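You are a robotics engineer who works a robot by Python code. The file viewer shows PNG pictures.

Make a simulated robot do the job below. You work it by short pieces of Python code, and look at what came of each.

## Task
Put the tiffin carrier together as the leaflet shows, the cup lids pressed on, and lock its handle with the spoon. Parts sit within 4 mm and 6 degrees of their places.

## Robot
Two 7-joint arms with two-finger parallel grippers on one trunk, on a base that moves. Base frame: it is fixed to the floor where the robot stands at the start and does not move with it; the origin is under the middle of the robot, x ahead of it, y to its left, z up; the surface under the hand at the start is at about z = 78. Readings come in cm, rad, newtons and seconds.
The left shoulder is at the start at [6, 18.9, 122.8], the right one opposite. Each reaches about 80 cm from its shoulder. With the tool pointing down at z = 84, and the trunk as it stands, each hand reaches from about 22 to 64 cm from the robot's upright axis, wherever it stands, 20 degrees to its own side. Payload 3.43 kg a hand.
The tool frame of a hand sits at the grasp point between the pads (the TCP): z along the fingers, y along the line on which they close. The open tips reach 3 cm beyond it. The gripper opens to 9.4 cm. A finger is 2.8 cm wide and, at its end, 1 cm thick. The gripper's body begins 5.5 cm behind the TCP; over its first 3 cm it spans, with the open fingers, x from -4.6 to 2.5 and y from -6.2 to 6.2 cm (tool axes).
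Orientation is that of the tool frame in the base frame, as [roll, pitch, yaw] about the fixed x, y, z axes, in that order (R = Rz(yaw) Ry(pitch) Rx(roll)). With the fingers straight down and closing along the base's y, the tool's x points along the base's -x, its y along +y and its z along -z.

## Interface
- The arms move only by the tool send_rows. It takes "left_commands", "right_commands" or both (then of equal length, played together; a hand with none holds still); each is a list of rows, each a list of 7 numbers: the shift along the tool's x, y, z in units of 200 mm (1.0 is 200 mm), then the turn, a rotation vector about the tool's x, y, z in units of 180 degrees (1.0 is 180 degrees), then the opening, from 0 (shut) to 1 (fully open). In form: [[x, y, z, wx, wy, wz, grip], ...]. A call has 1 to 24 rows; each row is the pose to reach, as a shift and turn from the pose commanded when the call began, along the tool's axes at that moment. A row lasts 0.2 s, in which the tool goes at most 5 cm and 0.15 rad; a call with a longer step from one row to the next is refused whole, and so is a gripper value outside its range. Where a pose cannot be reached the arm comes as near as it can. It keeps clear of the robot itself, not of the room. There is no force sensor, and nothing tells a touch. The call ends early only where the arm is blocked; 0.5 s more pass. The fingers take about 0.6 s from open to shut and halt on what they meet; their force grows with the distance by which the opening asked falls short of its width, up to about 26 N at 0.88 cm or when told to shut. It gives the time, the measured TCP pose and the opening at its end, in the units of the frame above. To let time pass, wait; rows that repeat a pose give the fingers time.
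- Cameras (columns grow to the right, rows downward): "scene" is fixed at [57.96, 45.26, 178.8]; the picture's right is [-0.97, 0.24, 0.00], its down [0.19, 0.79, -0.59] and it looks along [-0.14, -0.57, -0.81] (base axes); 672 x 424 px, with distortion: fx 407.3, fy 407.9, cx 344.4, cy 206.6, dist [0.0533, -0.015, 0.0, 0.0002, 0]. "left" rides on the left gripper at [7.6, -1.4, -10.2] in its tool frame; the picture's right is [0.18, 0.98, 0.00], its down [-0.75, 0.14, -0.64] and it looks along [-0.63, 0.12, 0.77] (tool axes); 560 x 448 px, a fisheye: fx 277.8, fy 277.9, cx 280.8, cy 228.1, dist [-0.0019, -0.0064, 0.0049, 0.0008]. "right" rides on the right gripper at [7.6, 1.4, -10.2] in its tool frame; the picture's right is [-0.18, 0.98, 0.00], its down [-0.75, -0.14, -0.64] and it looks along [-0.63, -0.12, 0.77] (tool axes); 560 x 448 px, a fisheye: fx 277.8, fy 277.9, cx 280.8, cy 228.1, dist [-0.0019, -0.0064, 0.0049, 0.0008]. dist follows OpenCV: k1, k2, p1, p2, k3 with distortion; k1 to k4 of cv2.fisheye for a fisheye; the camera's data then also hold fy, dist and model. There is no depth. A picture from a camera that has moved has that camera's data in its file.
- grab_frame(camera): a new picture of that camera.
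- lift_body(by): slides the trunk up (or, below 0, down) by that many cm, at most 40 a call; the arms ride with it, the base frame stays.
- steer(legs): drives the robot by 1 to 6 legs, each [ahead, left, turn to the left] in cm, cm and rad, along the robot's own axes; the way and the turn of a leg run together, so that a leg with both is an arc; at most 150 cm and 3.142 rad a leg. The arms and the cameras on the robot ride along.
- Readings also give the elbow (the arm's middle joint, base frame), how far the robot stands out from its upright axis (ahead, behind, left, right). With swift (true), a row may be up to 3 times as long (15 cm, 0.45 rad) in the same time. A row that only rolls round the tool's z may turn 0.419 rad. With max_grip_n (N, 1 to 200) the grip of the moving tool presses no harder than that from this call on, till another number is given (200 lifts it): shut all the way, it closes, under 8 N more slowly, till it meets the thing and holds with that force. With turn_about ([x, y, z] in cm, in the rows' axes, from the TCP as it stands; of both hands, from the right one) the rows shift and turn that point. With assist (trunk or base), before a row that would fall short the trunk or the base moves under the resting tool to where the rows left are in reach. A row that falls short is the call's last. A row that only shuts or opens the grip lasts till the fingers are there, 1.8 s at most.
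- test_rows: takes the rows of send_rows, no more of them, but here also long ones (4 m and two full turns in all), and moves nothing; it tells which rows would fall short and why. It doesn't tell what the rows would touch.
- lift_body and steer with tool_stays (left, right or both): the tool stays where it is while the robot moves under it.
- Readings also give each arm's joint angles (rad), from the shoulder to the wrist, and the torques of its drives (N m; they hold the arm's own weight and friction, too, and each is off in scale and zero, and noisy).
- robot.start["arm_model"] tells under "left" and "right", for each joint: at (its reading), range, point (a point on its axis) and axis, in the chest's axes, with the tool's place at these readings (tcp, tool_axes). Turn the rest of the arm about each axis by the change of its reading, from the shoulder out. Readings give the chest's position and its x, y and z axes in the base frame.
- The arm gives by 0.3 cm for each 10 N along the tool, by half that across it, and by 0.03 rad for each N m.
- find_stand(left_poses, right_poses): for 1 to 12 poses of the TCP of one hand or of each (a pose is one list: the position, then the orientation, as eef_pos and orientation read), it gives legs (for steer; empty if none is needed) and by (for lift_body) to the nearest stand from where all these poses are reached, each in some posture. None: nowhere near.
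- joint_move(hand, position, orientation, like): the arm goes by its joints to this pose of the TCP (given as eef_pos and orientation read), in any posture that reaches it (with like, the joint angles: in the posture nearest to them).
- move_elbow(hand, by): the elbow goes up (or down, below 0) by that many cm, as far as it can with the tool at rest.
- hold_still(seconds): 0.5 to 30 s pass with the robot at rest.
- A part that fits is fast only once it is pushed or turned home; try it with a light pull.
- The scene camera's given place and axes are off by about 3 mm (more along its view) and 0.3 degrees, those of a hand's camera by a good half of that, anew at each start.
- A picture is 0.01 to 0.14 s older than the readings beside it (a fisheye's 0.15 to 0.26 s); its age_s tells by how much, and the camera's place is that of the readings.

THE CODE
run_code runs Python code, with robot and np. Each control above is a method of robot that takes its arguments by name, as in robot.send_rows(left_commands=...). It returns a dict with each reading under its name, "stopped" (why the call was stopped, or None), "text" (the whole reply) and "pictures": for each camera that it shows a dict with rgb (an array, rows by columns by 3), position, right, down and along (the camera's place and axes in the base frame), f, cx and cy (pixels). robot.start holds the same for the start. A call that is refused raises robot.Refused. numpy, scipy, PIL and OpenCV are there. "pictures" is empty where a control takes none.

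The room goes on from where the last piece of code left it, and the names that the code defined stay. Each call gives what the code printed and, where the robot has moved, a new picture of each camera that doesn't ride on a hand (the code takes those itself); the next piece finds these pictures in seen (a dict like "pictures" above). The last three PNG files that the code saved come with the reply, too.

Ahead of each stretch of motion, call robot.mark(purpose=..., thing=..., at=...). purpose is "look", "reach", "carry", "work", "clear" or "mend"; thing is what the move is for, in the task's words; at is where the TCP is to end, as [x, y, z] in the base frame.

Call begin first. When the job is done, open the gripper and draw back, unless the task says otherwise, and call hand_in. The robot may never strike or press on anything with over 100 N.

Request:
begin()

```text
The code runs in /workdir/runs/start0.
time_s: 0.0
left_eef_pos: [44.74, 20.8, 105.66]
left_orientation: [-3.141, -0.001, 3.14]
left_finger_gap: 9.39
left_joint angles: [0.047, 0.419, 0.361, 1.737, 0.0, 0.623, -0.047]
left_joint torques: [0.4, -11.69, -8.94, -3.73, -0.06, 0.16, -0.03]
left_elbow: [25.94, 19.74, 146.11]
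right_eef_pos: [32.74, -12.38, 106.63]
right_orientation: [-3.141, -0.002, -3.142]
right_finger_gap: 9.37
right_joint angles: [-0.241, 0.129, 0.408, 2.182, 0.0, 0.422, 0.241]
right_joint torques: [-0.18, -7.24, -6.64, -2.9, 0.01, 0.05, 0.04]
right_elbow: [18.81, -15.64, 150.54]
trunk travel left (down, up): [-80.0, 19.0]
robot x, y, heading: [-0.12, -0.34, -0.001]
stands out: [49.4, 23.0, 26.9, 26.8]
chest position: [0.07, 0.08, 122.78]
chest axes: [[1.0, 0.0, -0.0014], [0.0, 1.0, -0.0002], [0.0014, 0.0002, 1.0]]
at 0 s; pictures: scene
```

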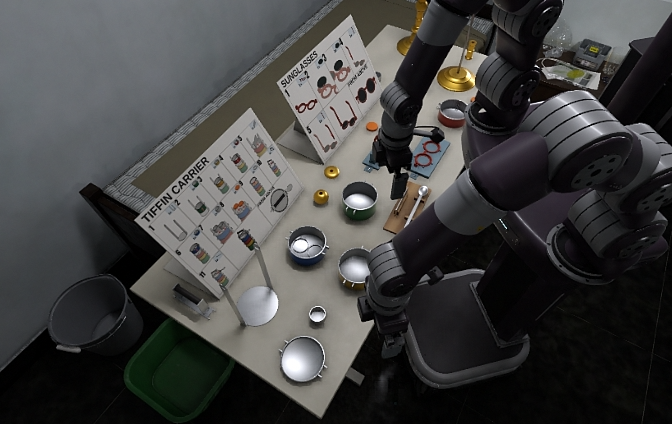

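```python
from PIL import Image
import cv2, json
print(robot.start.keys())
pics={}
for c in ['scene','left','right']:
    r=robot.grab_frame(camera=c)
    p=r['pictures'][c]; pics[c]=p
    print(c,{k:v for k,v in p.items() if k!='rgb'})
    im=Image.fromarray(p['rgb']); im.resize((im.width*2,im.height*2),Image.LANCZOS).save(c+'.png')
print(robot.start['arm_model'])
```

```text
dict_keys(['stopped', 'text', 'time_s', 'left_eef_pos', 'left_orientation', 'left_finger_gap', 'left_joint angles', 'left_joint torques', 'left_elbow', 'right_eef_pos', 'right_orientation', 'right_finger_gap', 'right_joint angles', 'right_joint torques', 'right_elbow', 'trunk travel left (down, up)', 'robot x, y, heading', 'stands out', 'chest position', 'chest axes', 'pictures', 'arm_model'])
scene {'position': array([ 57.96,  45.26, 178.8 ]), 'right': array([-0.9707,  0.2404,  0.    ]), 'down': array([ 0.1948,  0.7863, -0.5864]), 'along': array([-0.141 , -0.5691, -0.8101]), 'f': 407.3, 'cx': 344.4, 'cy': 206.6, 'fy': 407.9, 'dist': array([ 0.0533, -0.015 ,  0.    ,  0.0002,  0.    ]), 'model': 'radial', 'age_s': 0.024}
left {'position': array([ 37.15,  19.35, 115.87]), 'right': array([-1.848e-01,  9.828e-01, -2.000e-04]), 'down': array([0.7546, 0.142 , 0.6405]), 'along': array([ 0.6296,  0.1182, -0.7679]), 'f': 277.8, 'cx': 280.8, 'cy': 228.1, 'fy': 277.9, 'dist': array([-0.0019, -0.0064,  0.0049,  0.0008]), 'model': 'fisheye', 'age_s': 0.171}
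right {'position': array([ 25.12, -10.83, 116.86]), 'right': array([ 1.824e-01,  9.832e-01, -7.000e-04]), 'down': array([ 0.7546, -0.1396,  0.6411]), 'along': array([ 0.6303, -0.1174, -0.7675]), 'f': 277.8, 'cx': 280.8, 'cy': 228.1, 'fy': 277.9, 'dist': array([-0.0019, -0.0064,  0.0049,  0.0008]), 'model': 'fisheye', 'age_s': 0.197}
{'left': {'at': [0.04677, 0.4187, 0.36163, 1.7373, 0.0, 0.62343, -0.04677], 'range': [[-2.25147, 2.25147], [-0.31416, 2.70526], [-0.45379, 1.65806], [0.03491, 2.56563], [-2.86234, 2.86234], [-2.00713, 0.95993], [-3.00197, 3.00197]], 'point': [[5.84, 18.86, -9.95], [5.83, 18.86, 0.05], [12.25, 19.15, 14.57], [25.86, 19.79, 23.43], [33.73, 20.16, 18.44], [44.49, 20.66, 3.53], [44.5, 20.67, -3.47]], 'axis': [[-0.0014, -0.0002, 1.0], [-0.0467, 0.9989, 0.0002], [-0.0467, 0.9989, 0.0002], [-0.0467, 0.9989, 0.0002], [-0.5847, -0.0275, 0.8107], [-0.0467, 0.9989, 0.0002], [-0.002, -0.0003, 1.0]], 'slides': [False, False, False, False, False, False, False], 'tcp': [44.53, 20.67, -16.97], 'tool_axes': [[-1.0, 0.0, -0.002], [0.0, 1.0, 0.0003], [0.002, 0.0003, -1.0]]}, 'right': {'at': [-0.24051, 0.12863, 0.40753, 2.18236, -0.00035, 0.42289, 0.24051], 'range': [[-2.25147, 2.25147], [-0.31416, 2.70526], [-0.45379, 1.65806], [0.03491, 2.56563], [-2.86234, 2.86234], [-2.00713, 0.95993], [-3.00197, 3.00197]], 'point': [[5.84, -18.91, -9.96], [5.83, -18.91, 0.04], [7.78, -18.43, 15.79], [18.54, -15.79, 27.68], [25.07, -14.19, 21.23], [32.43, -12.39, 4.46], [32.44, -12.39, -2.54]], 'axis': [[0.0014, 0.0002, -1.0], [-0.2381, 0.9712, -0.0001], [-0.2381, 0.9712, -0.0001], [-0.2381, 0.9712, -0.0001], [0.4, 0.098, -0.9112], [-0.2384, 0.9712, -0.0002], [0.0017, 0.0002, -1.0]], 'slides': [False, False, False, False, False, False, False], 'tcp': [32.46, -12.38, -16.04],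 'tool_axes': [[-1.0, -0.0001, -0.0017], [-0.0001, 1.0, 0.0002], [0.0017, 0.0002, -1.0]]}}
at 0 s; pictures: scene.png, left.png, right.png
```

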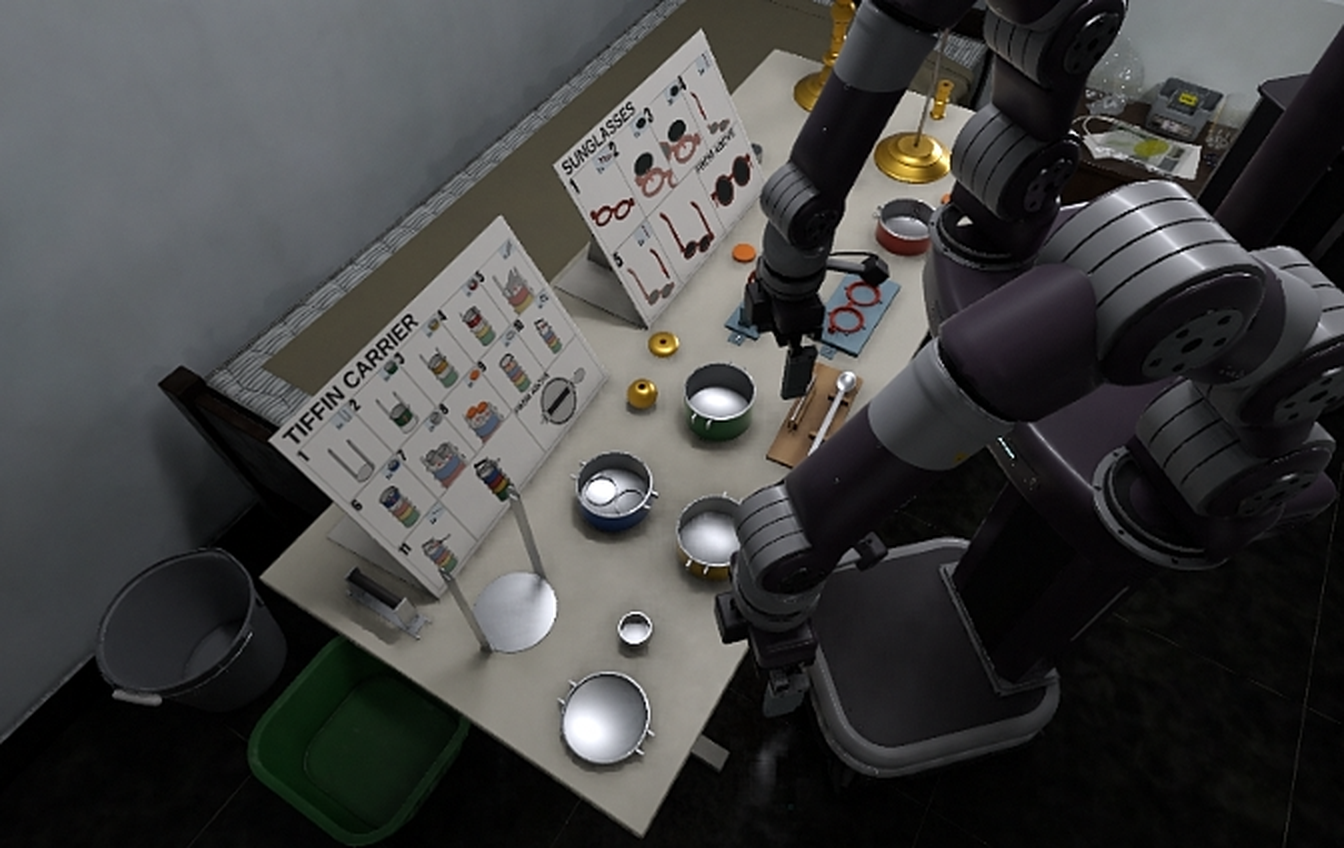

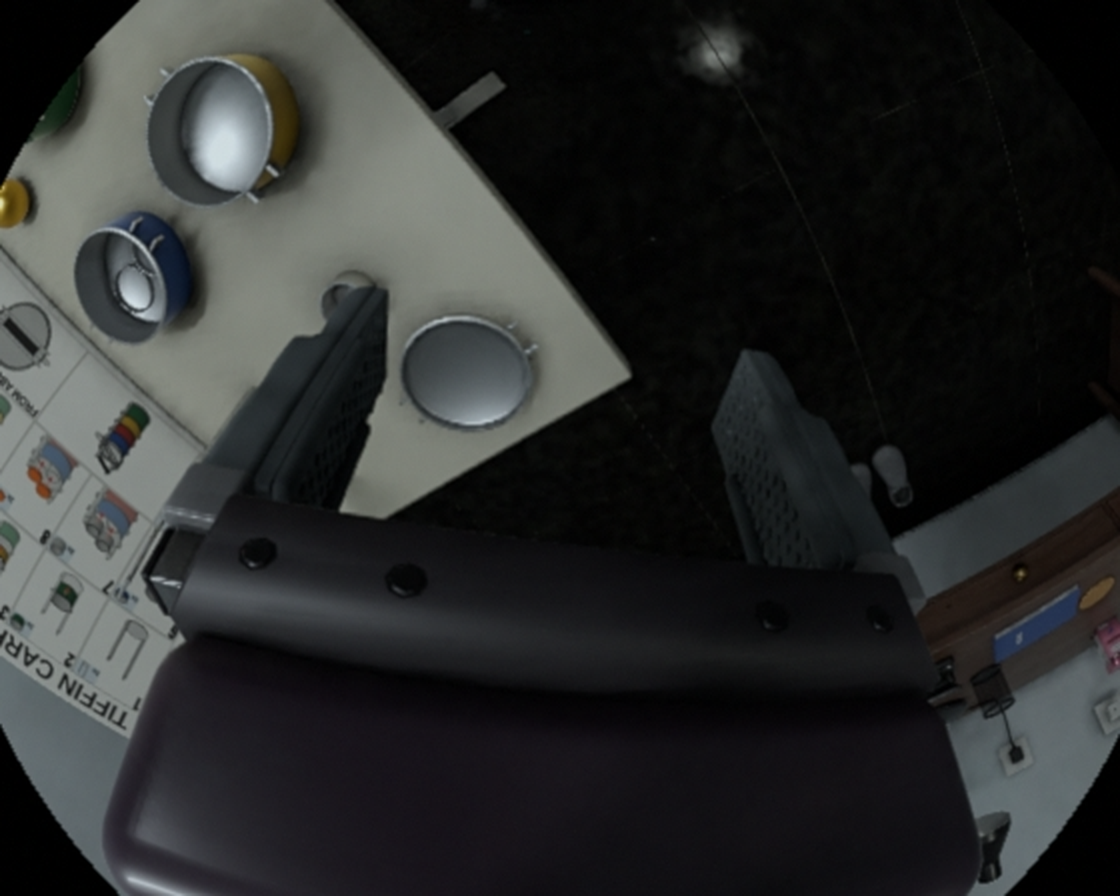

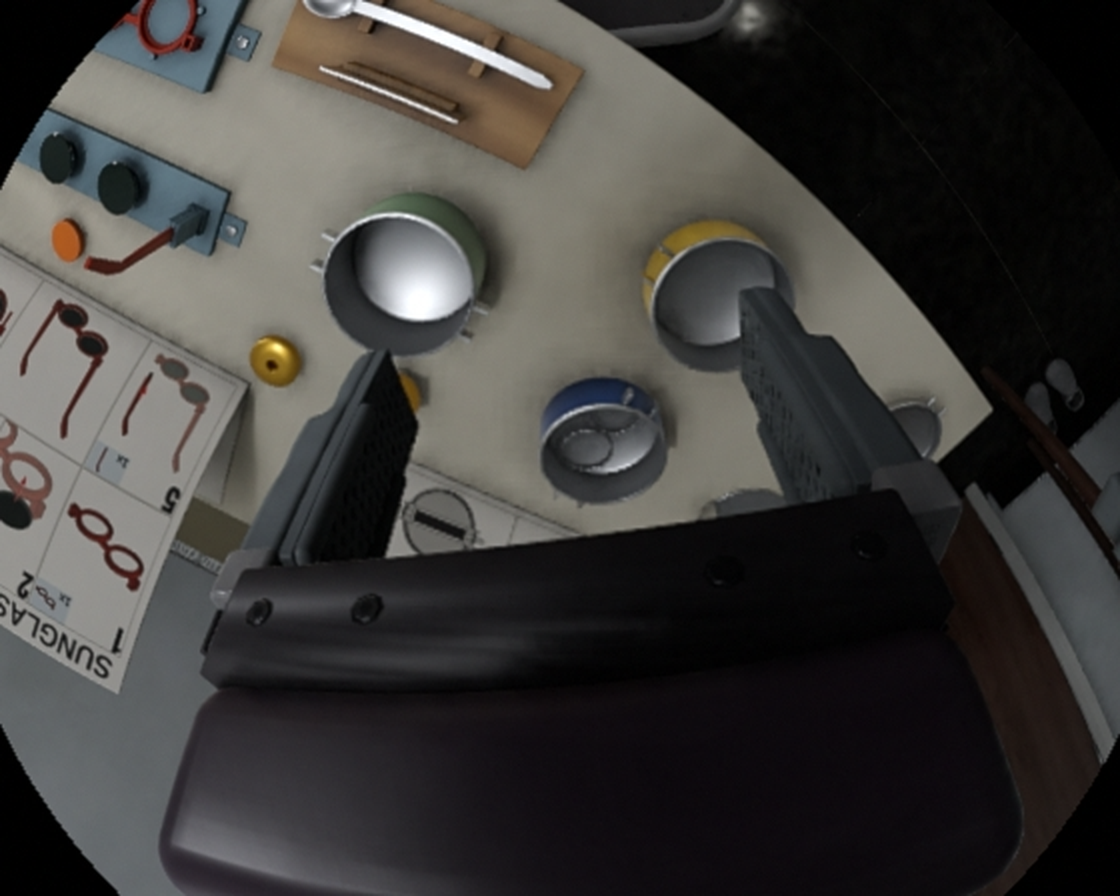

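```python
from scipy.spatial.transform import Rotation as Ro
def K(p): return np.array([[p['f'],0,p['cx']],[0,p['fy'],p['cy']],[0,0,1.]])
def Rc(p): return np.array([p['right'],p['down'],p['along']]).T
def ray(p,uv):
    uv=np.array(uv,float).reshape(-1,1,2)
    if p['model']=='fisheye':
        x=(uv[:,0,0]-p['cx'])/p['f']; y=(uv[:,0,1]-p['cy'])/p['fy']
        td=np.hypot(x,y); t=td.copy(); k=p['dist']
        for i in range(20):
            t=td/(1+k[0]*t**2+k[1]*t**4+k[2]*t**6+k[3]*t**8)
        s=np.sin(t)/np.maximum(td,1e-9)
        d=np.c_[x*s,y*s,np.cos(t)]
    else:
        n=cv2.undistortPoints(uv,K(p),np.array(p['dist']))[:,0]
        d=np.c_[n,np.ones(len(n))]
    d=d@Rc(p).T
    return d/np.linalg.norm(d,axis=1)[:,None]
def onz(p,uv,z):
    d=ray(p,uv); o=np.array(p['position'])
    return (o+d*((z-o[2])/d[:,2])[:,None]).squeeze()
def proj(p,P):
    P=np.array(P,float).reshape(-1,3)
    c=(P-p['position'])@Rc(p)
    k=p['dist']
    if p['model']=='fisheye':
        r=np.hypot(c[:,0],c[:,1]); t=np.arctan2(r,c[:,2])
        td=t*(1+k[0]*t**2+k[1]*t**4+k[2]*t**6+k[3]*t**8)
        s=td/np.maximum(r,1e-9); x=c[:,0]*s;y=c[:,1]*s
    else:
        x=c[:,0]/c[:,2];y=c[:,1]/c[:,2]; r2=x*x+y*y
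        g=1+k[0]*r2+k[1]*r2**2+k[4]*r2**3
        x,y=x*g+2*k[2]*x*y+k[3]*(r2+2*x*x), y*g+k[2]*(r2+2*y*y)+2*k[3]*x*y
    return np.c_[x*p['f']+p['cx'],y*p['fy']+p['cy']]
def tri(obs):
    A=np.zeros((3,3));b=np.zeros(3);L=[]
    for p,uv in obs:
        d=ray(p,uv)[0];M=np.eye(3)-np.outer(d,d);A+=M;b+=M@p['position'];L.append((M,p['position']))
    X=np.linalg.solve(A,b)
    return X,[round(float(np.linalg.norm(M@(X-o))),2) for M,o in L]
def grab(c,n=6):
    ps=[robot.grab_frame(camera=c)['pictures'][c] for i in range(n)]
    p=dict(ps[-1]); p['rgb']=np.mean([q['rgb'].astype(float) for q in ps],0).round().astype(np.uint8); return p
def crop(p,x0,y0,x1,y1,s,name,gamma=1.0,grid=0):
    im=p['rgb'][y0:y1,x0:x1]
    im=cv2.resize(im,None,fx=s,fy=s,interpolation=cv2.INTER_CUBIC)
    if gamma!=1: im=(255*(im/255.)**gamma).astype(np.uint8)
    im=np.ascontiguousarray(im)
    if grid:
        for x in range((x0//grid+1)*grid,x1,grid):
            X=int((x-x0+.5)*s); cv2.line(im,(X,0),(X,10),(255,0,0),1); cv2.putText(im,str(x),(X-12,22),0,0.4,(255,255,0),1)
        for y in range((y0//grid+1)*grid,y1,grid):
            Y=int((y-y0+.5)*s); cv2.line(im,(0,Y),(10,Y),(255,0,0),1); cv2.putText(im,str(y),(12,Y+4),0,0.4,(255,255,0),1)
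    Image.fromarray(im).save(name); return im
def ortho(p,z,x0,x1,y0,y1,s,name=None,grid=5,gamma=1):
    # up = +x, left = +y
    xs=np.arange(x1,x0,-1/s); ys=np.arange(y1,y0,-1/s)
    Y,X=np.meshgrid(ys,xs)
    uv=proj(p,np.c_[X.ravel(),Y.ravel(),np.full(X.size,z)]).astype(np.float32).reshape(X.shape+(2,))
    im=cv2.remap(p['rgb'],uv[...,0],uv[...,1],cv2.INTER_CUBIC)
    if gamma!=1: im=(255*(im/255.)**gamma).astype(np.uint8)
    if grid:
        for x in np.arange(np.ceil(x0/grid)*grid,x1,grid):
            r=int((x1-x)*s); cv2.line(im,(0,r),(8,r),(255,0,0),1); cv2.putText(im,'%g'%x,(10,r+4),0,0.4,(255,255,0),1)
            for y in np.arange(np.ceil(y0/grid)*grid,y1,grid):
                cv2.circle(im,(int((y1-y)*s),r),1,(255,0,0),-1)
        for y in np.arange(np.ceil(y0/grid)*grid,y1,grid):
            c=int((y1-y)*s); cv2.line(im,(c,0),(c,8),(255,0,0),1); cv2.putText(im,'%g'%y,(c-8,20),0,0.4,(255,255,0),1)
    if name: Image.fromarray(im).save(name)
    return im
S0=grab('scene',16);L0=grab('left',10);R0=grab('right',10)
src=np.float32([[134.5,220.5],[250,107.5],[304.5,187],[219,298.5]])
dst=np.float32([[20,20],[1420,20],[1420,950],[20,950]])
H=cv2.getPerspectiveTransform(src,dst)
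Image.fromarray(cv2.warpPerspective(S0['rgb'],H,(1440,970),flags=cv2.INTER_LANCZOS4)).save('leaf.png')
ortho(S0,78,15,100,-80,40,11,'top.png')
crop(S0,150,230,400,400,5,'c1.png',grid=10)
```

```text
at 0 s; pictures: leaf.png, top.png, c1.png
```

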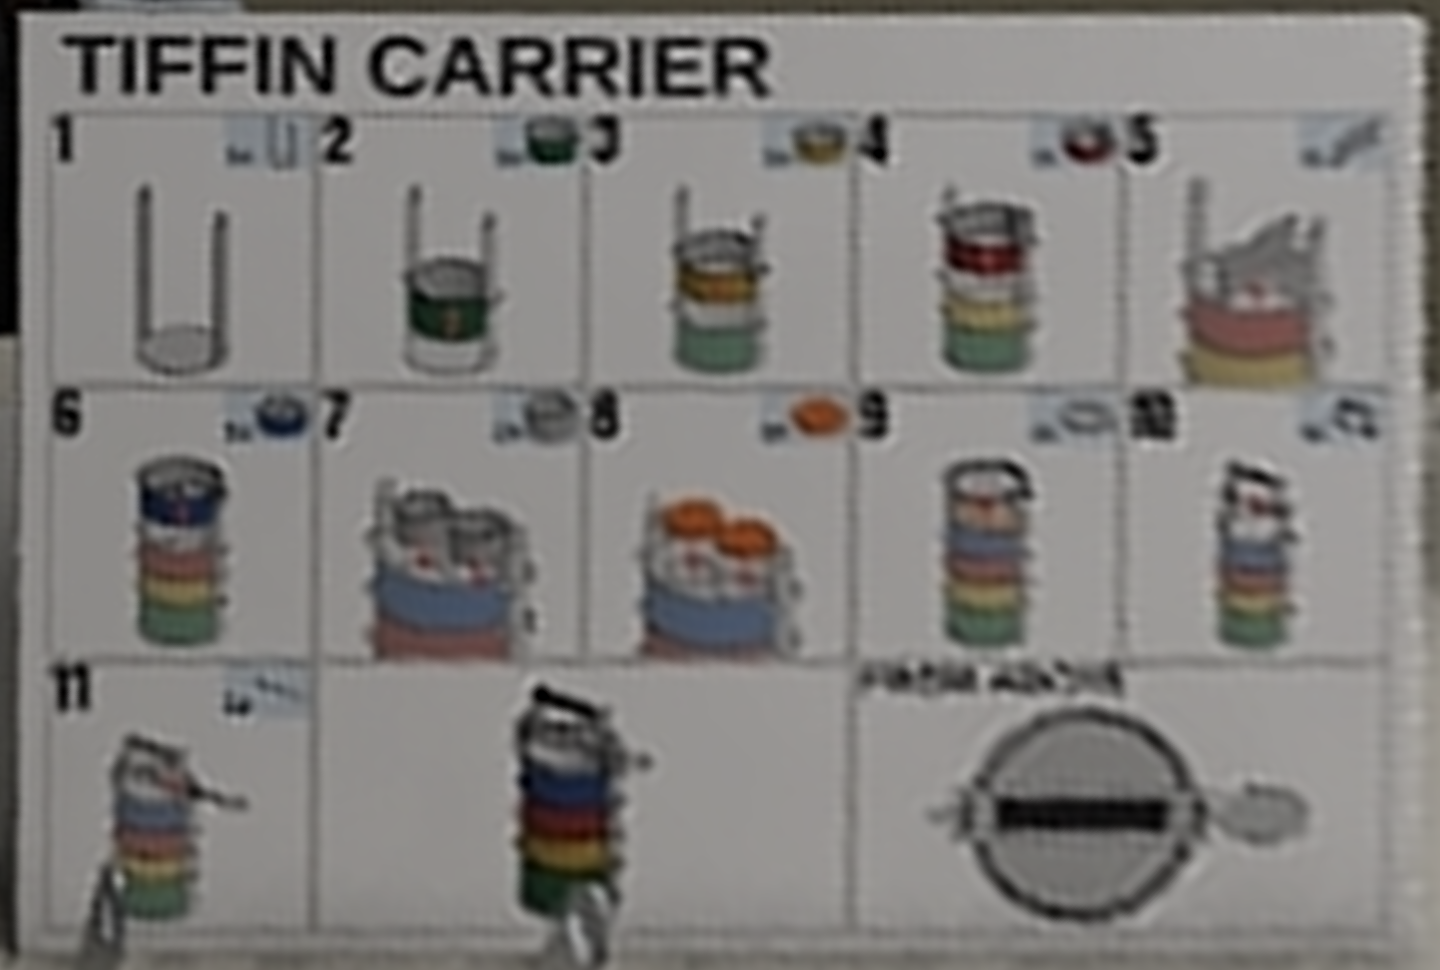

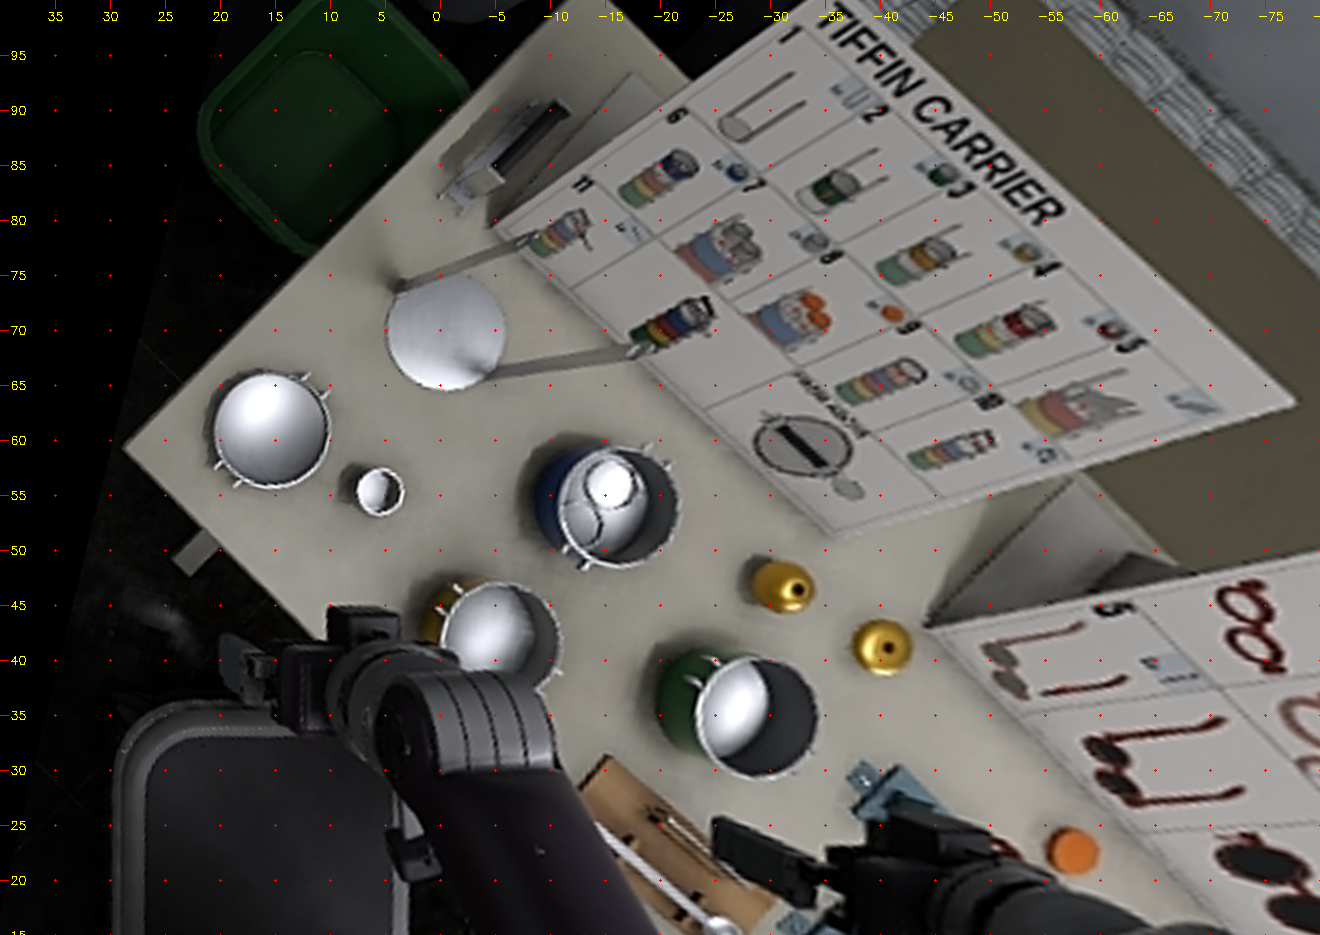

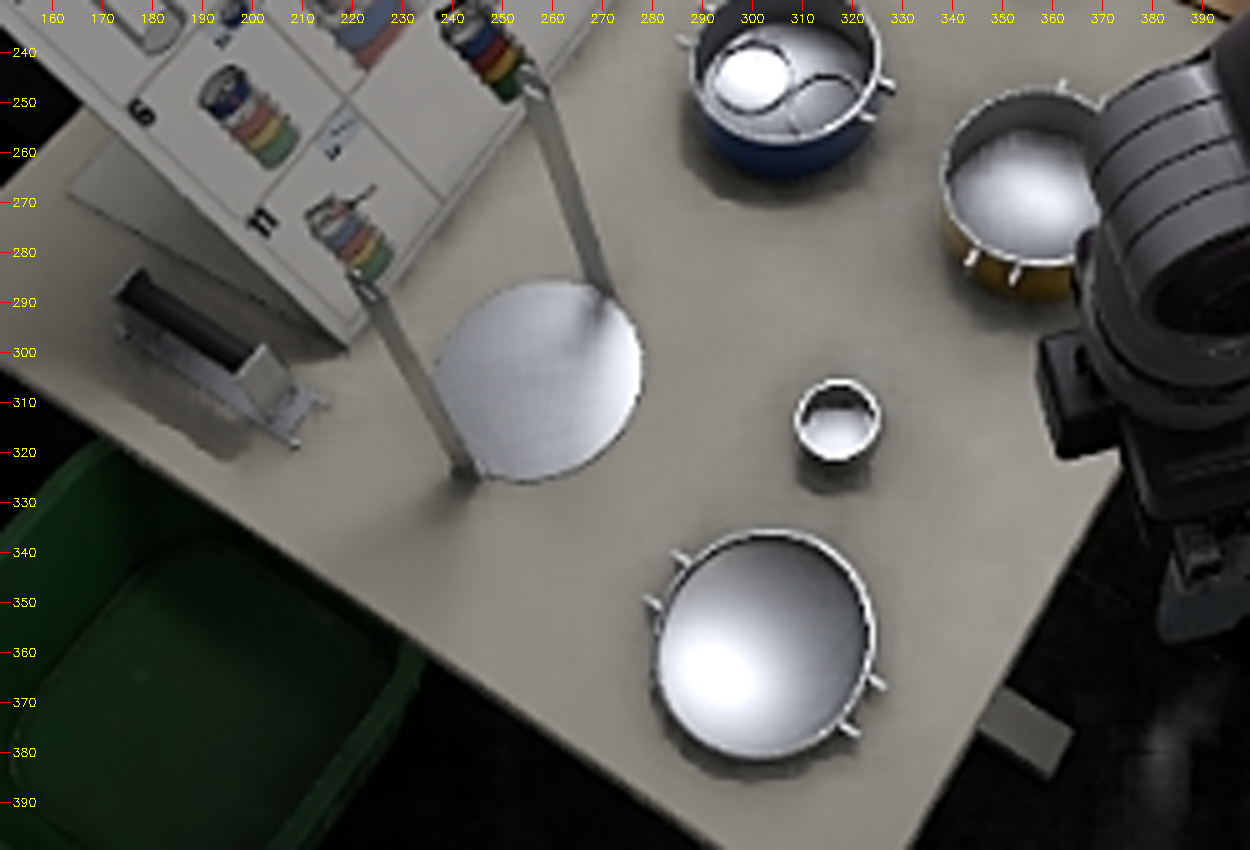

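```python
ortho(S0,78,-45,60,-130,0,10,'top.png')
crop(S0,340,20,520,250,5,'c1.png',grid=10)
crop(R0,100,0,420,270,4,'c2.png',grid=20)
```

```text
at 0 s; pictures: top.png, c1.png, c2.png
```

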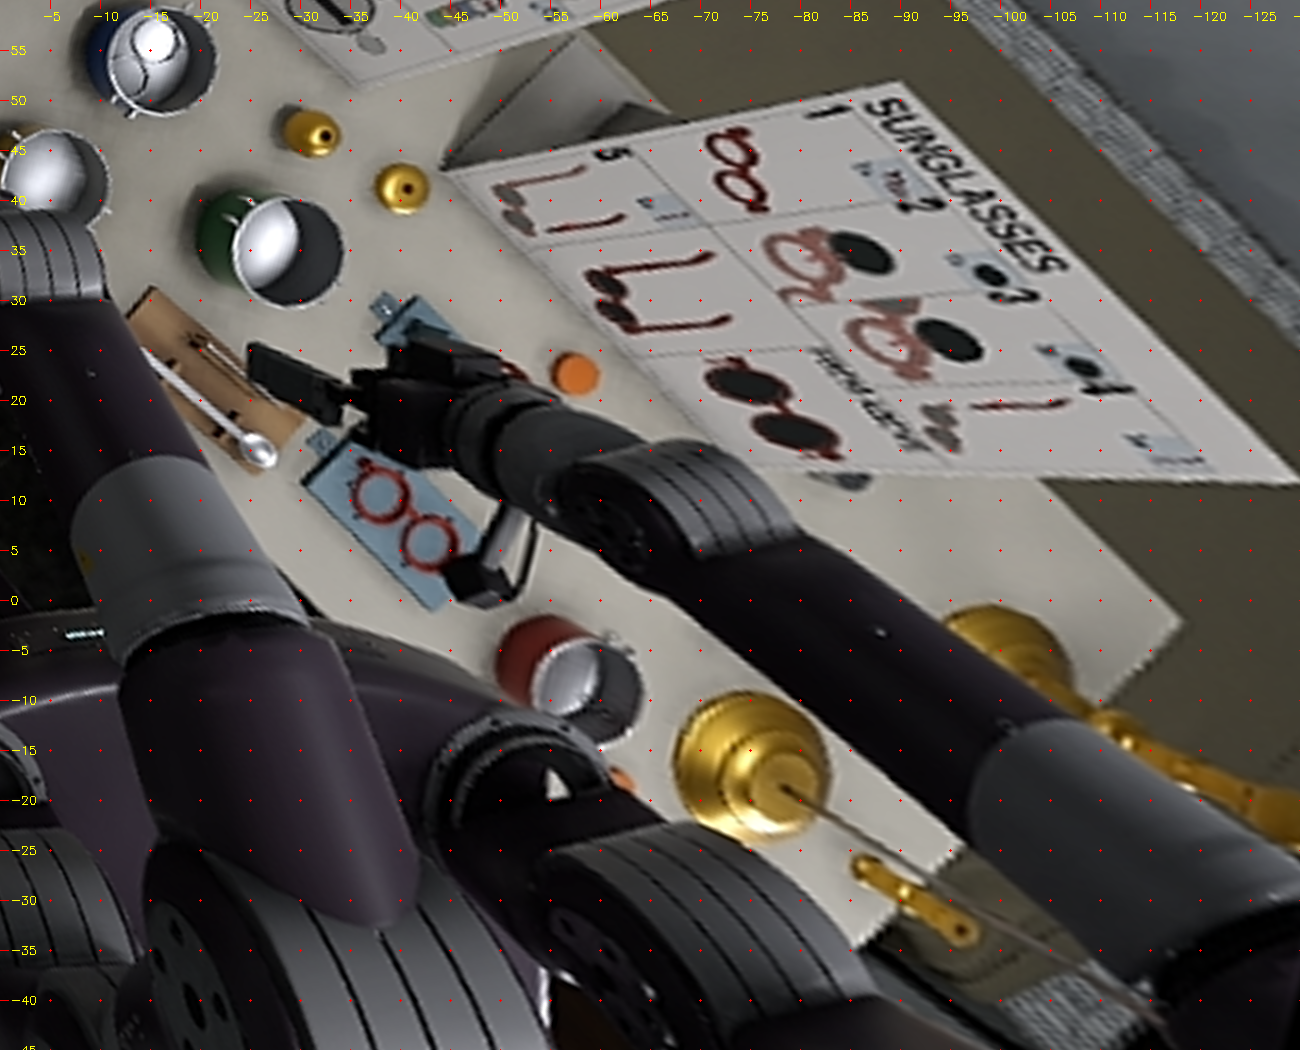

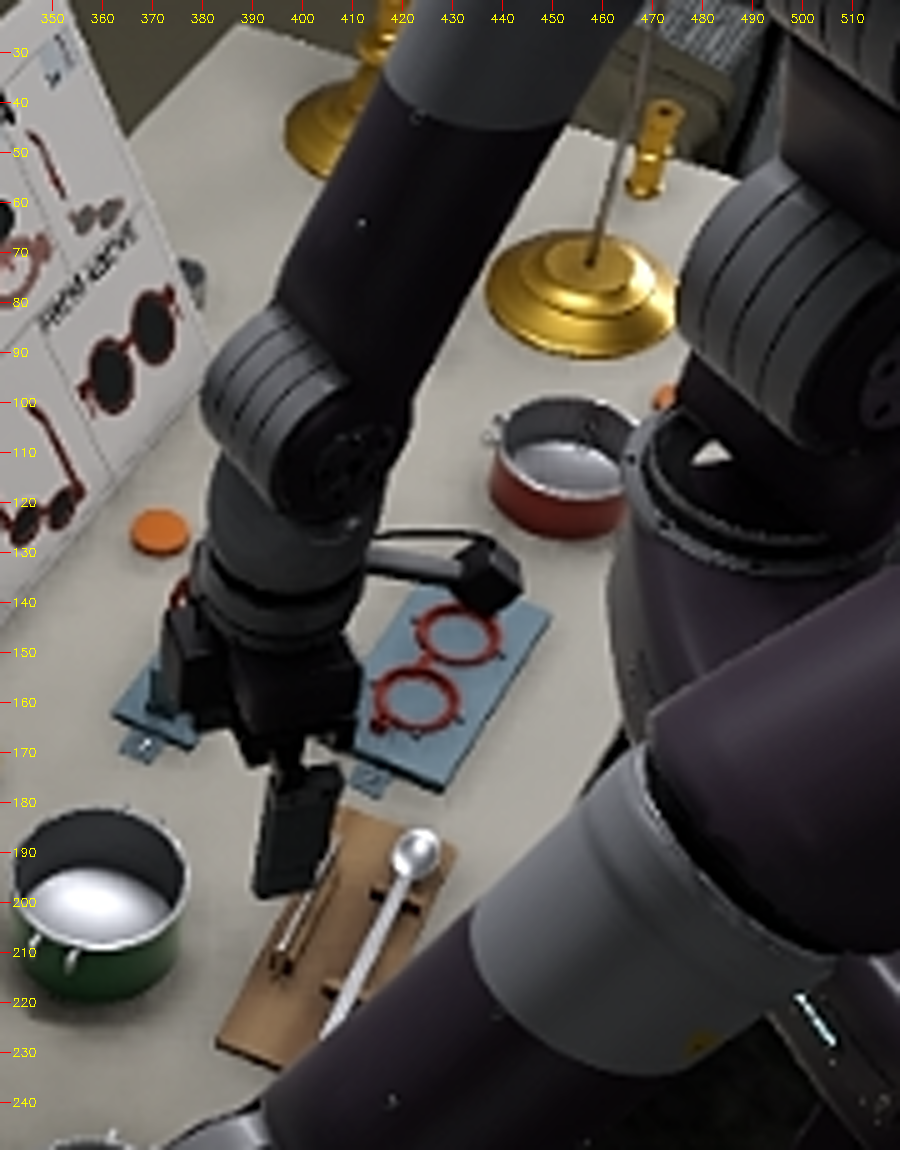

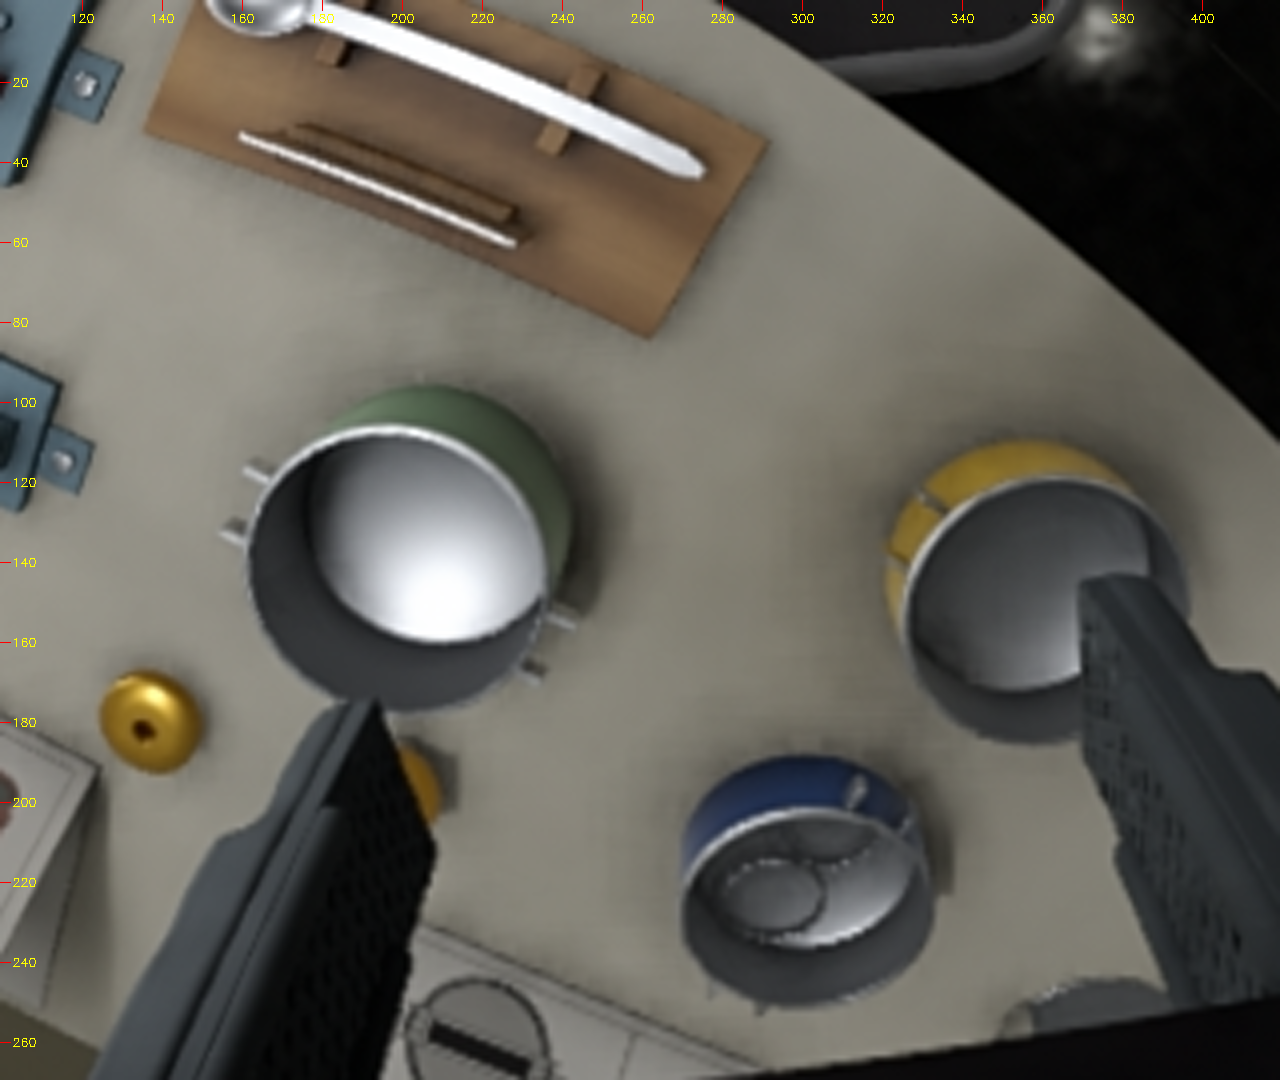

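```python
print(tri([(S0,(321,418)),(L0,(315.3,187.6)),(R0,(496,204))]))
print('tab',tri([(S0,(368.3,168.3)),(R0,(115.2,114.5))]), tri([(S0,(414,175)),(R0,(120.6,20.6))]))
print('board',tri([(S0,(382.7,228)),(R0,(262,83.5))]),tri([(S0,(408.5,181)),(R0,(135.5,32))]))
crop(L0,20,10,300,230,5,'c1.png',grid=20)
crop(L0,0,140,130,380,5,'c2.png',grid=20)
crop(S0,165,270,285,335,11,'c3.png',grid=10,gamma=0.8)
```

```text
(array([58.92974798, 29.05873248, 78.07440463]), [0.33, 0.08, 0.29])
tab (array([ 29.34793959, -37.70241926,  78.92355496]), [0.17, 0.17]) (array([ 16.24244242, -31.02887875,  79.68304484]), [0.05, 0.05])
board (array([ 31.41416475, -14.67249943,  78.809233  ]), [0.21, 0.21]) (array([ 18.74406419, -29.33955076,  79.49922384]), [0.06, 0.06])
at 0 s; pictures: c1.png, c2.png, c3.png
```

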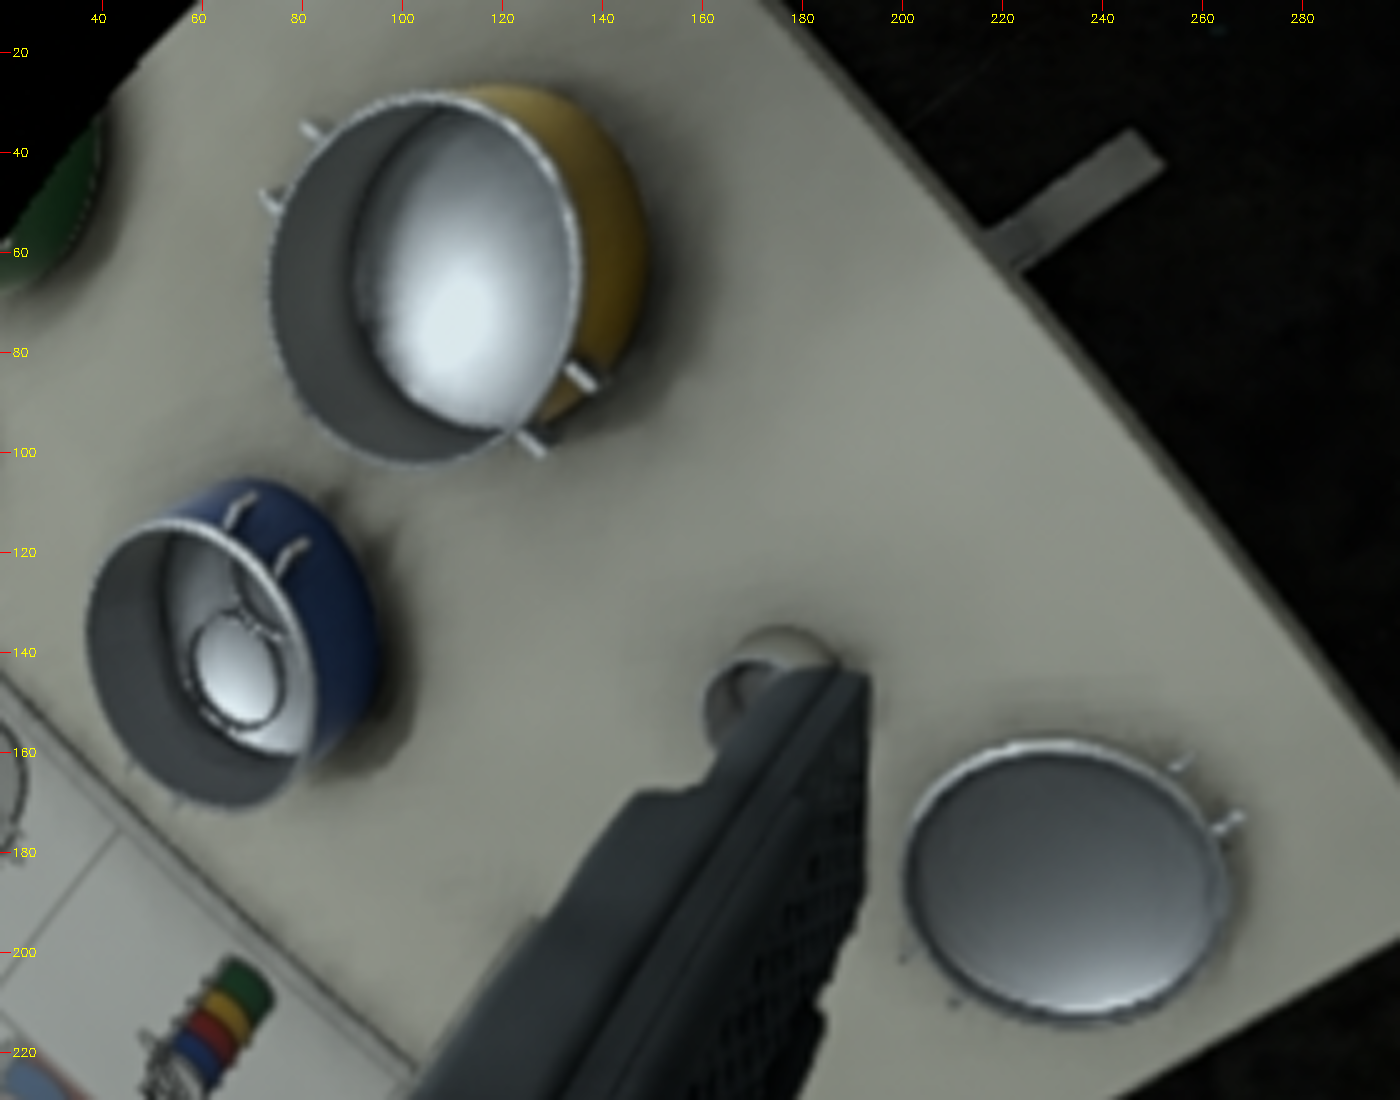

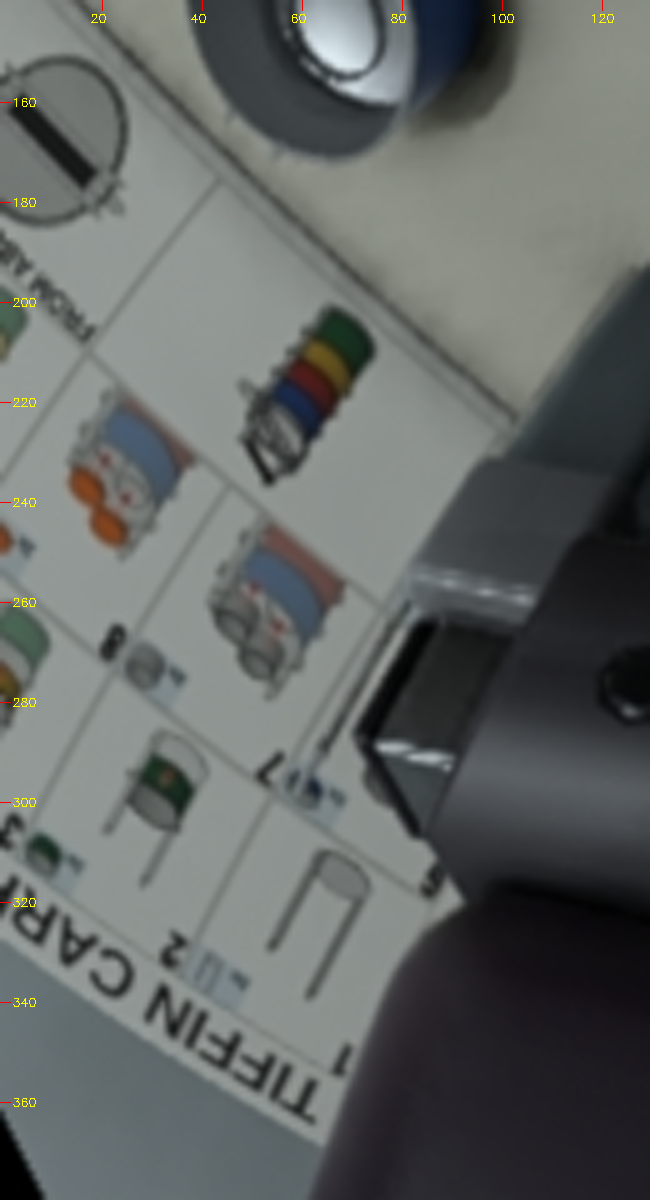

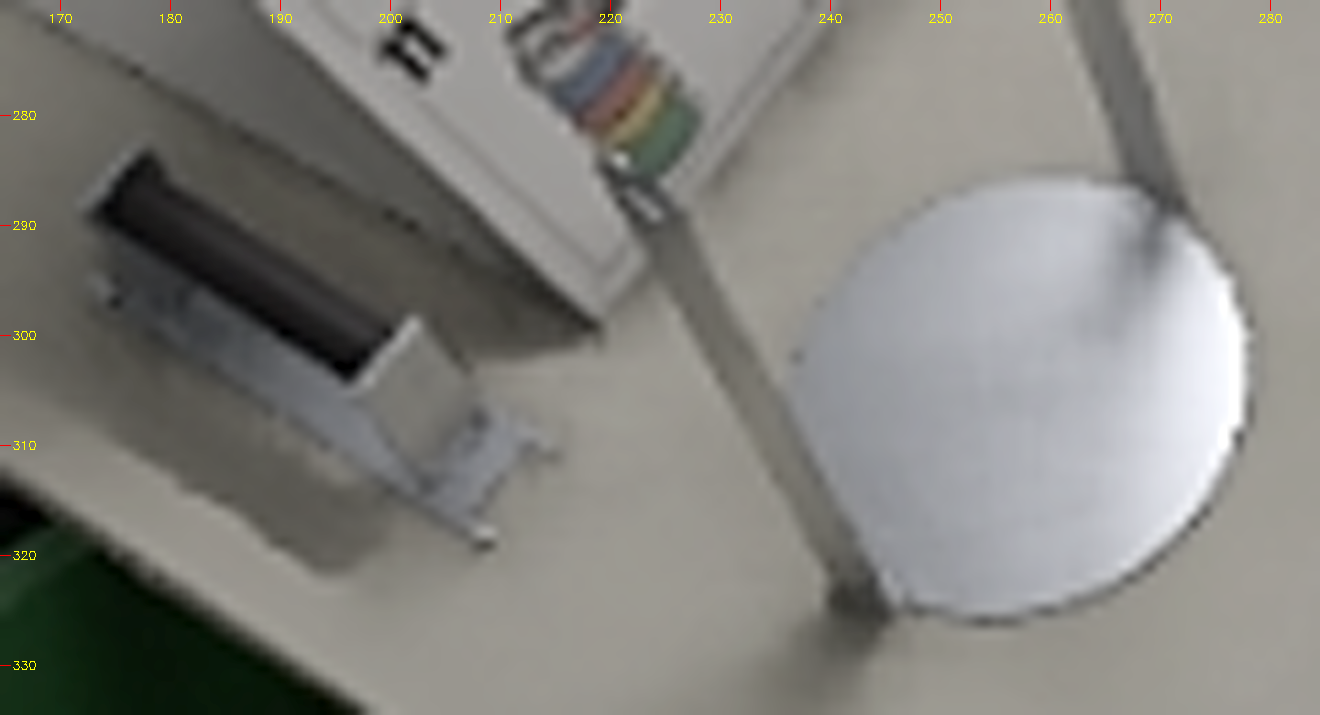

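```python
from scipy.optimize import least_squares
def uc(pts,x0,y0,s): return (np.array(pts,float)+.5)/s-.5+np.array([x0,y0])
def circ(c,r,n=90):
    a=np.linspace(0,2*np.pi,n); return np.c_[c[0]+r*np.cos(a),c[1]+r*np.sin(a),np.full(n,c[2])]
def circfit(obs,x0,fixz=None,fixr=None):
    def f(x):
        z=x[2] if fixz is None else fixz; r=x[3] if fixr is None else fixr
        out=[]
        for p,uv in obs:
            C=proj(p,circ([x[0],x[1],z],r,720)); 
            for q in uv:
                d=np.linalg.norm(C-q,axis=1); i=min(d.argmin(),718); t=C[i+1]-C[i]; t/=np.linalg.norm(t)
                out.append(t[0]*(q-C[i])[1]-t[1]*(q-C[i])[0])
        return np.array(out)
    s=least_squares(f,x0,diff_step=1e-4); x=s.x
    if fixz is not None:x[2]=fixz
    if fixr is not None:x[3]=fixr
    return x.round(2),round(float(np.sqrt(np.mean(s.fun**2))),2)
def over(p,polys,x0,y0,x1,y1,s,name,gamma=1,grid=20):
    im=crop(p,x0,y0,x1,y1,s,name,gamma,grid)
    for P in polys:
        uv=(proj(p,P)-[x0,y0]+.5)*s-.5
        if len(uv)==1: cv2.circle(im,tuple(uv[0].round().astype(int).tolist()),3,(255,0,0),1)
        else: cv2.polylines(im,[(uv*16).round().astype(np.int32)],False,(0,255,0),1,cv2.LINE_AA,4)
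    Image.fromarray(im).save(name)
yl=uc([(430,97),(500,115),(560,185),(577,270),(555,370),(500,435),(420,464),(330,430),(275,320),(280,220),(340,125)],20,10,5)
yr=uc([(1050,478),(960,510),(908,600),(935,690),(1030,740),(1185,600),(1130,500)],100,0,4)
ys=uc([(945,180),(970,120),(1050,90),(965,235),(1030,262)],150,230,5)
print('yellow',circfit([(L0,yl),(R0,yr),(S0,ys)],[41,-3,83,5.2]),circfit([(L0,yl),(R0,yr)],[41,-3,83,5.2]))
bl=uc([(175,524),(240,550),(300,640),(312,720),(240,805),(140,760),(90,630),(115,555)],20,10,5)
br=uc([(800,812),(720,840),(685,905),(720,975),(810,1002),(900,970),(932,900),(885,832)],100,0,4)
bs=uc([(693,60),(715,115),(780,143),(850,118),(879,55),(860,5)],150,230,5)
print('blue',circfit([(L0,bl),(R0,br),(S0,bs)],[53,-13,83,5.2]),circfit([(L0,bl),(R0,br)],[53,-13,83,5.2]))
gr=uc([(390,430),(300,455),(250,545),(290,660),(400,708),(500,672),(547,580),(500,478)],100,0,4)
gs=uc([(100,810),(40,830),(14,880),(45,930),(100,947),(160,925),(186,875),(160,828)],340,20,5)
print('green',circfit([(R0,gr),(S0,gs)],[35,-25,84,5.2]))
ll=uc([(1060,745),(960,775),(908,870),(960,985),(1080,1020),(1190,975),(1225,880),(1170,780)],20,10,5)
ls=uc([(775,532),(700,560),(658,640),(690,730),(760,756),(835,720),(873,630),(845,565)],150,230,5)
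print('lid',circfit([(L0,ll),(S0,ls)],[61,15,79,5.2]))
fs=uc([(1060,175),(900,225),(795,370),(985,622),(1150,560),(1248,370),(1215,255)],165,270,11)
print('base',circfit([(S0,fs)],[70,0,78.3,5.2],fixz=78.3))
rs=uc([(565,398),(515,415),(497,450),(520,485),(570,498),(620,480),(620,415)],340,20,5)
print('red',circfit([(S0,rs)],[-7,-55,83,5.2],fixz=83))
for uv in [(242.3,324.3),(270.3,288.7)]: print(onz(S0,uv,78.2))
```

```text
yellow (array([42.09, -2.77, 82.89,  5.03]), 0.71) (array([42.05, -2.74, 82.93,  5.  ]), 0.48)
blue (array([ 53.84, -12.84,  82.74,   4.99]), 0.66) (array([ 53.76, -12.76,  82.81,   4.96]), 0.42)
green (array([ 36.04, -23.76,  84.41,   4.97]), 0.74)
lid (array([60.71, 15.92, 79.08,  5.09]), 0.92)
base (array([69.86, -0.35, 78.3 ,  5.4 ]), 0.2)
red (array([ -5.54, -53.64,  83.  ,   4.98]), 0.7)
[74.04711505  3.73957818 78.2       ]
[65.98654817 -4.08139715 78.2       ]
at 0 s; pictures: none, as the robot has not moved
```

```python
e=onz(S0,[(321,418),(373,326),(457,178)],78); print(e)
d=e[0]-e[2]; print(np.degrees(np.arctan2(d[1],d[0])))
e2=onz(R0,[(280,0),(350,52),(420,110),(496,204)],78); print(e2); d=e2[3]-e2[0]; print(np.degrees(np.arctan2(d[1],d[0])))
TH=np.radians(-45.5)
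U=np.array([np.cos(TH),np.sin(TH),0]);V=np.array([-np.sin(TH),np.cos(TH),0]);Z=np.array([0,0,1.])
RT=np.array([U,V,Z]).T
def T(P): return (np.array(P)@RT).round(2)
def W(u,v,z): return U*u+V*v+Z*z
print('edge',T(e),T(e2))
X,r=tri([(S0,(364,376)),(L0,(246,35.5))]);print('foot',T(X),r)
X,r=tri([(S0,(359.5,385.3)),(L0,(252.5,42.5))]);print('foot',T(X),r)
for z in (15,25,30): print(z,onz(S0,[(408,345),(420,378),(445,388),(520,363),(530,340),(480,270),(430,276)],z).round(0)[:,:2].tolist())
for b,t in [((242.3,324.3),(220.3,284)),((270.3,288.7),(254.5,241.5))]:
    B=onz(S0,b,78.2); zs=np.arange(90,115,.1); uv=proj(S0,[[B[0],B[1],z] for z in zs]); i=np.linalg.norm(uv-t,axis=1).argmin(); print(T(B),zs[i],uv[i])
im=crop(S0,360,240,560,424,5,'c1.png',gamma=0.5,grid=20)
im=crop(S0,355,100,450,210,10,'c2.png',gamma=0.5,grid=20)
im=crop(R0,60,130,500,350,3,'c3.png',gamma=0.6,grid=20)
```

```text
[[ 59.20931386  28.87163633  78.        ]
 [ 42.33362961  12.0474259   78.        ]
 [  2.68400819 -27.84394546  78.        ]]
45.096272721107994
[[ 20.22318494 -10.04775342  78.        ]
 [ 28.66299183  -2.1341849   78.        ]
 [ 37.99151412   8.16487371  78.        ]
 [ 58.78695636  29.33664122  78.        ]]
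45.603176604386036
edge [[ 20.91  62.47  78.  ]
 [ 21.08  38.64  78.  ]
 [ 21.74 -17.6   78.  ]] [[21.34  7.38 78.  ]
 [21.61 18.95 78.  ]
 [20.81 32.82 78.  ]
 [20.28 62.49 78.  ]]
foot [23.57 32.34  0.49] [0.34, 0.34]
foot [23.37 36.23 -0.19] [0.4, 0.4]
15 [[21.0, 2.0], [21.0, 14.0], [13.0, 20.0], [-18.0, 18.0], [-26.0, 11.0], [-21.0, -22.0], [2.0, -24.0]]
25 [[23.0, 5.0], [23.0, 16.0], [16.0, 21.0], [-14.0, 20.0], [-21.0, 13.0], [-16.0, -18.0], [5.0, -20.0]]
30 [[25.0, 6.0], [24.0, 17.0], [17.0, 22.0], [-11.0, 21.0], [-19.0, 14.0], [-13.0, -16.0], [7.0, -18.0]]
[49.23 55.44 78.2 ] 101.29999999999936 [219.7039687  284.33419721]
[49.16 44.2  78.2 ] 102.2999999999993 [254.12705491 241.68227206]
at 0 s; pictures: c1.png, c2.png, c3.png
```

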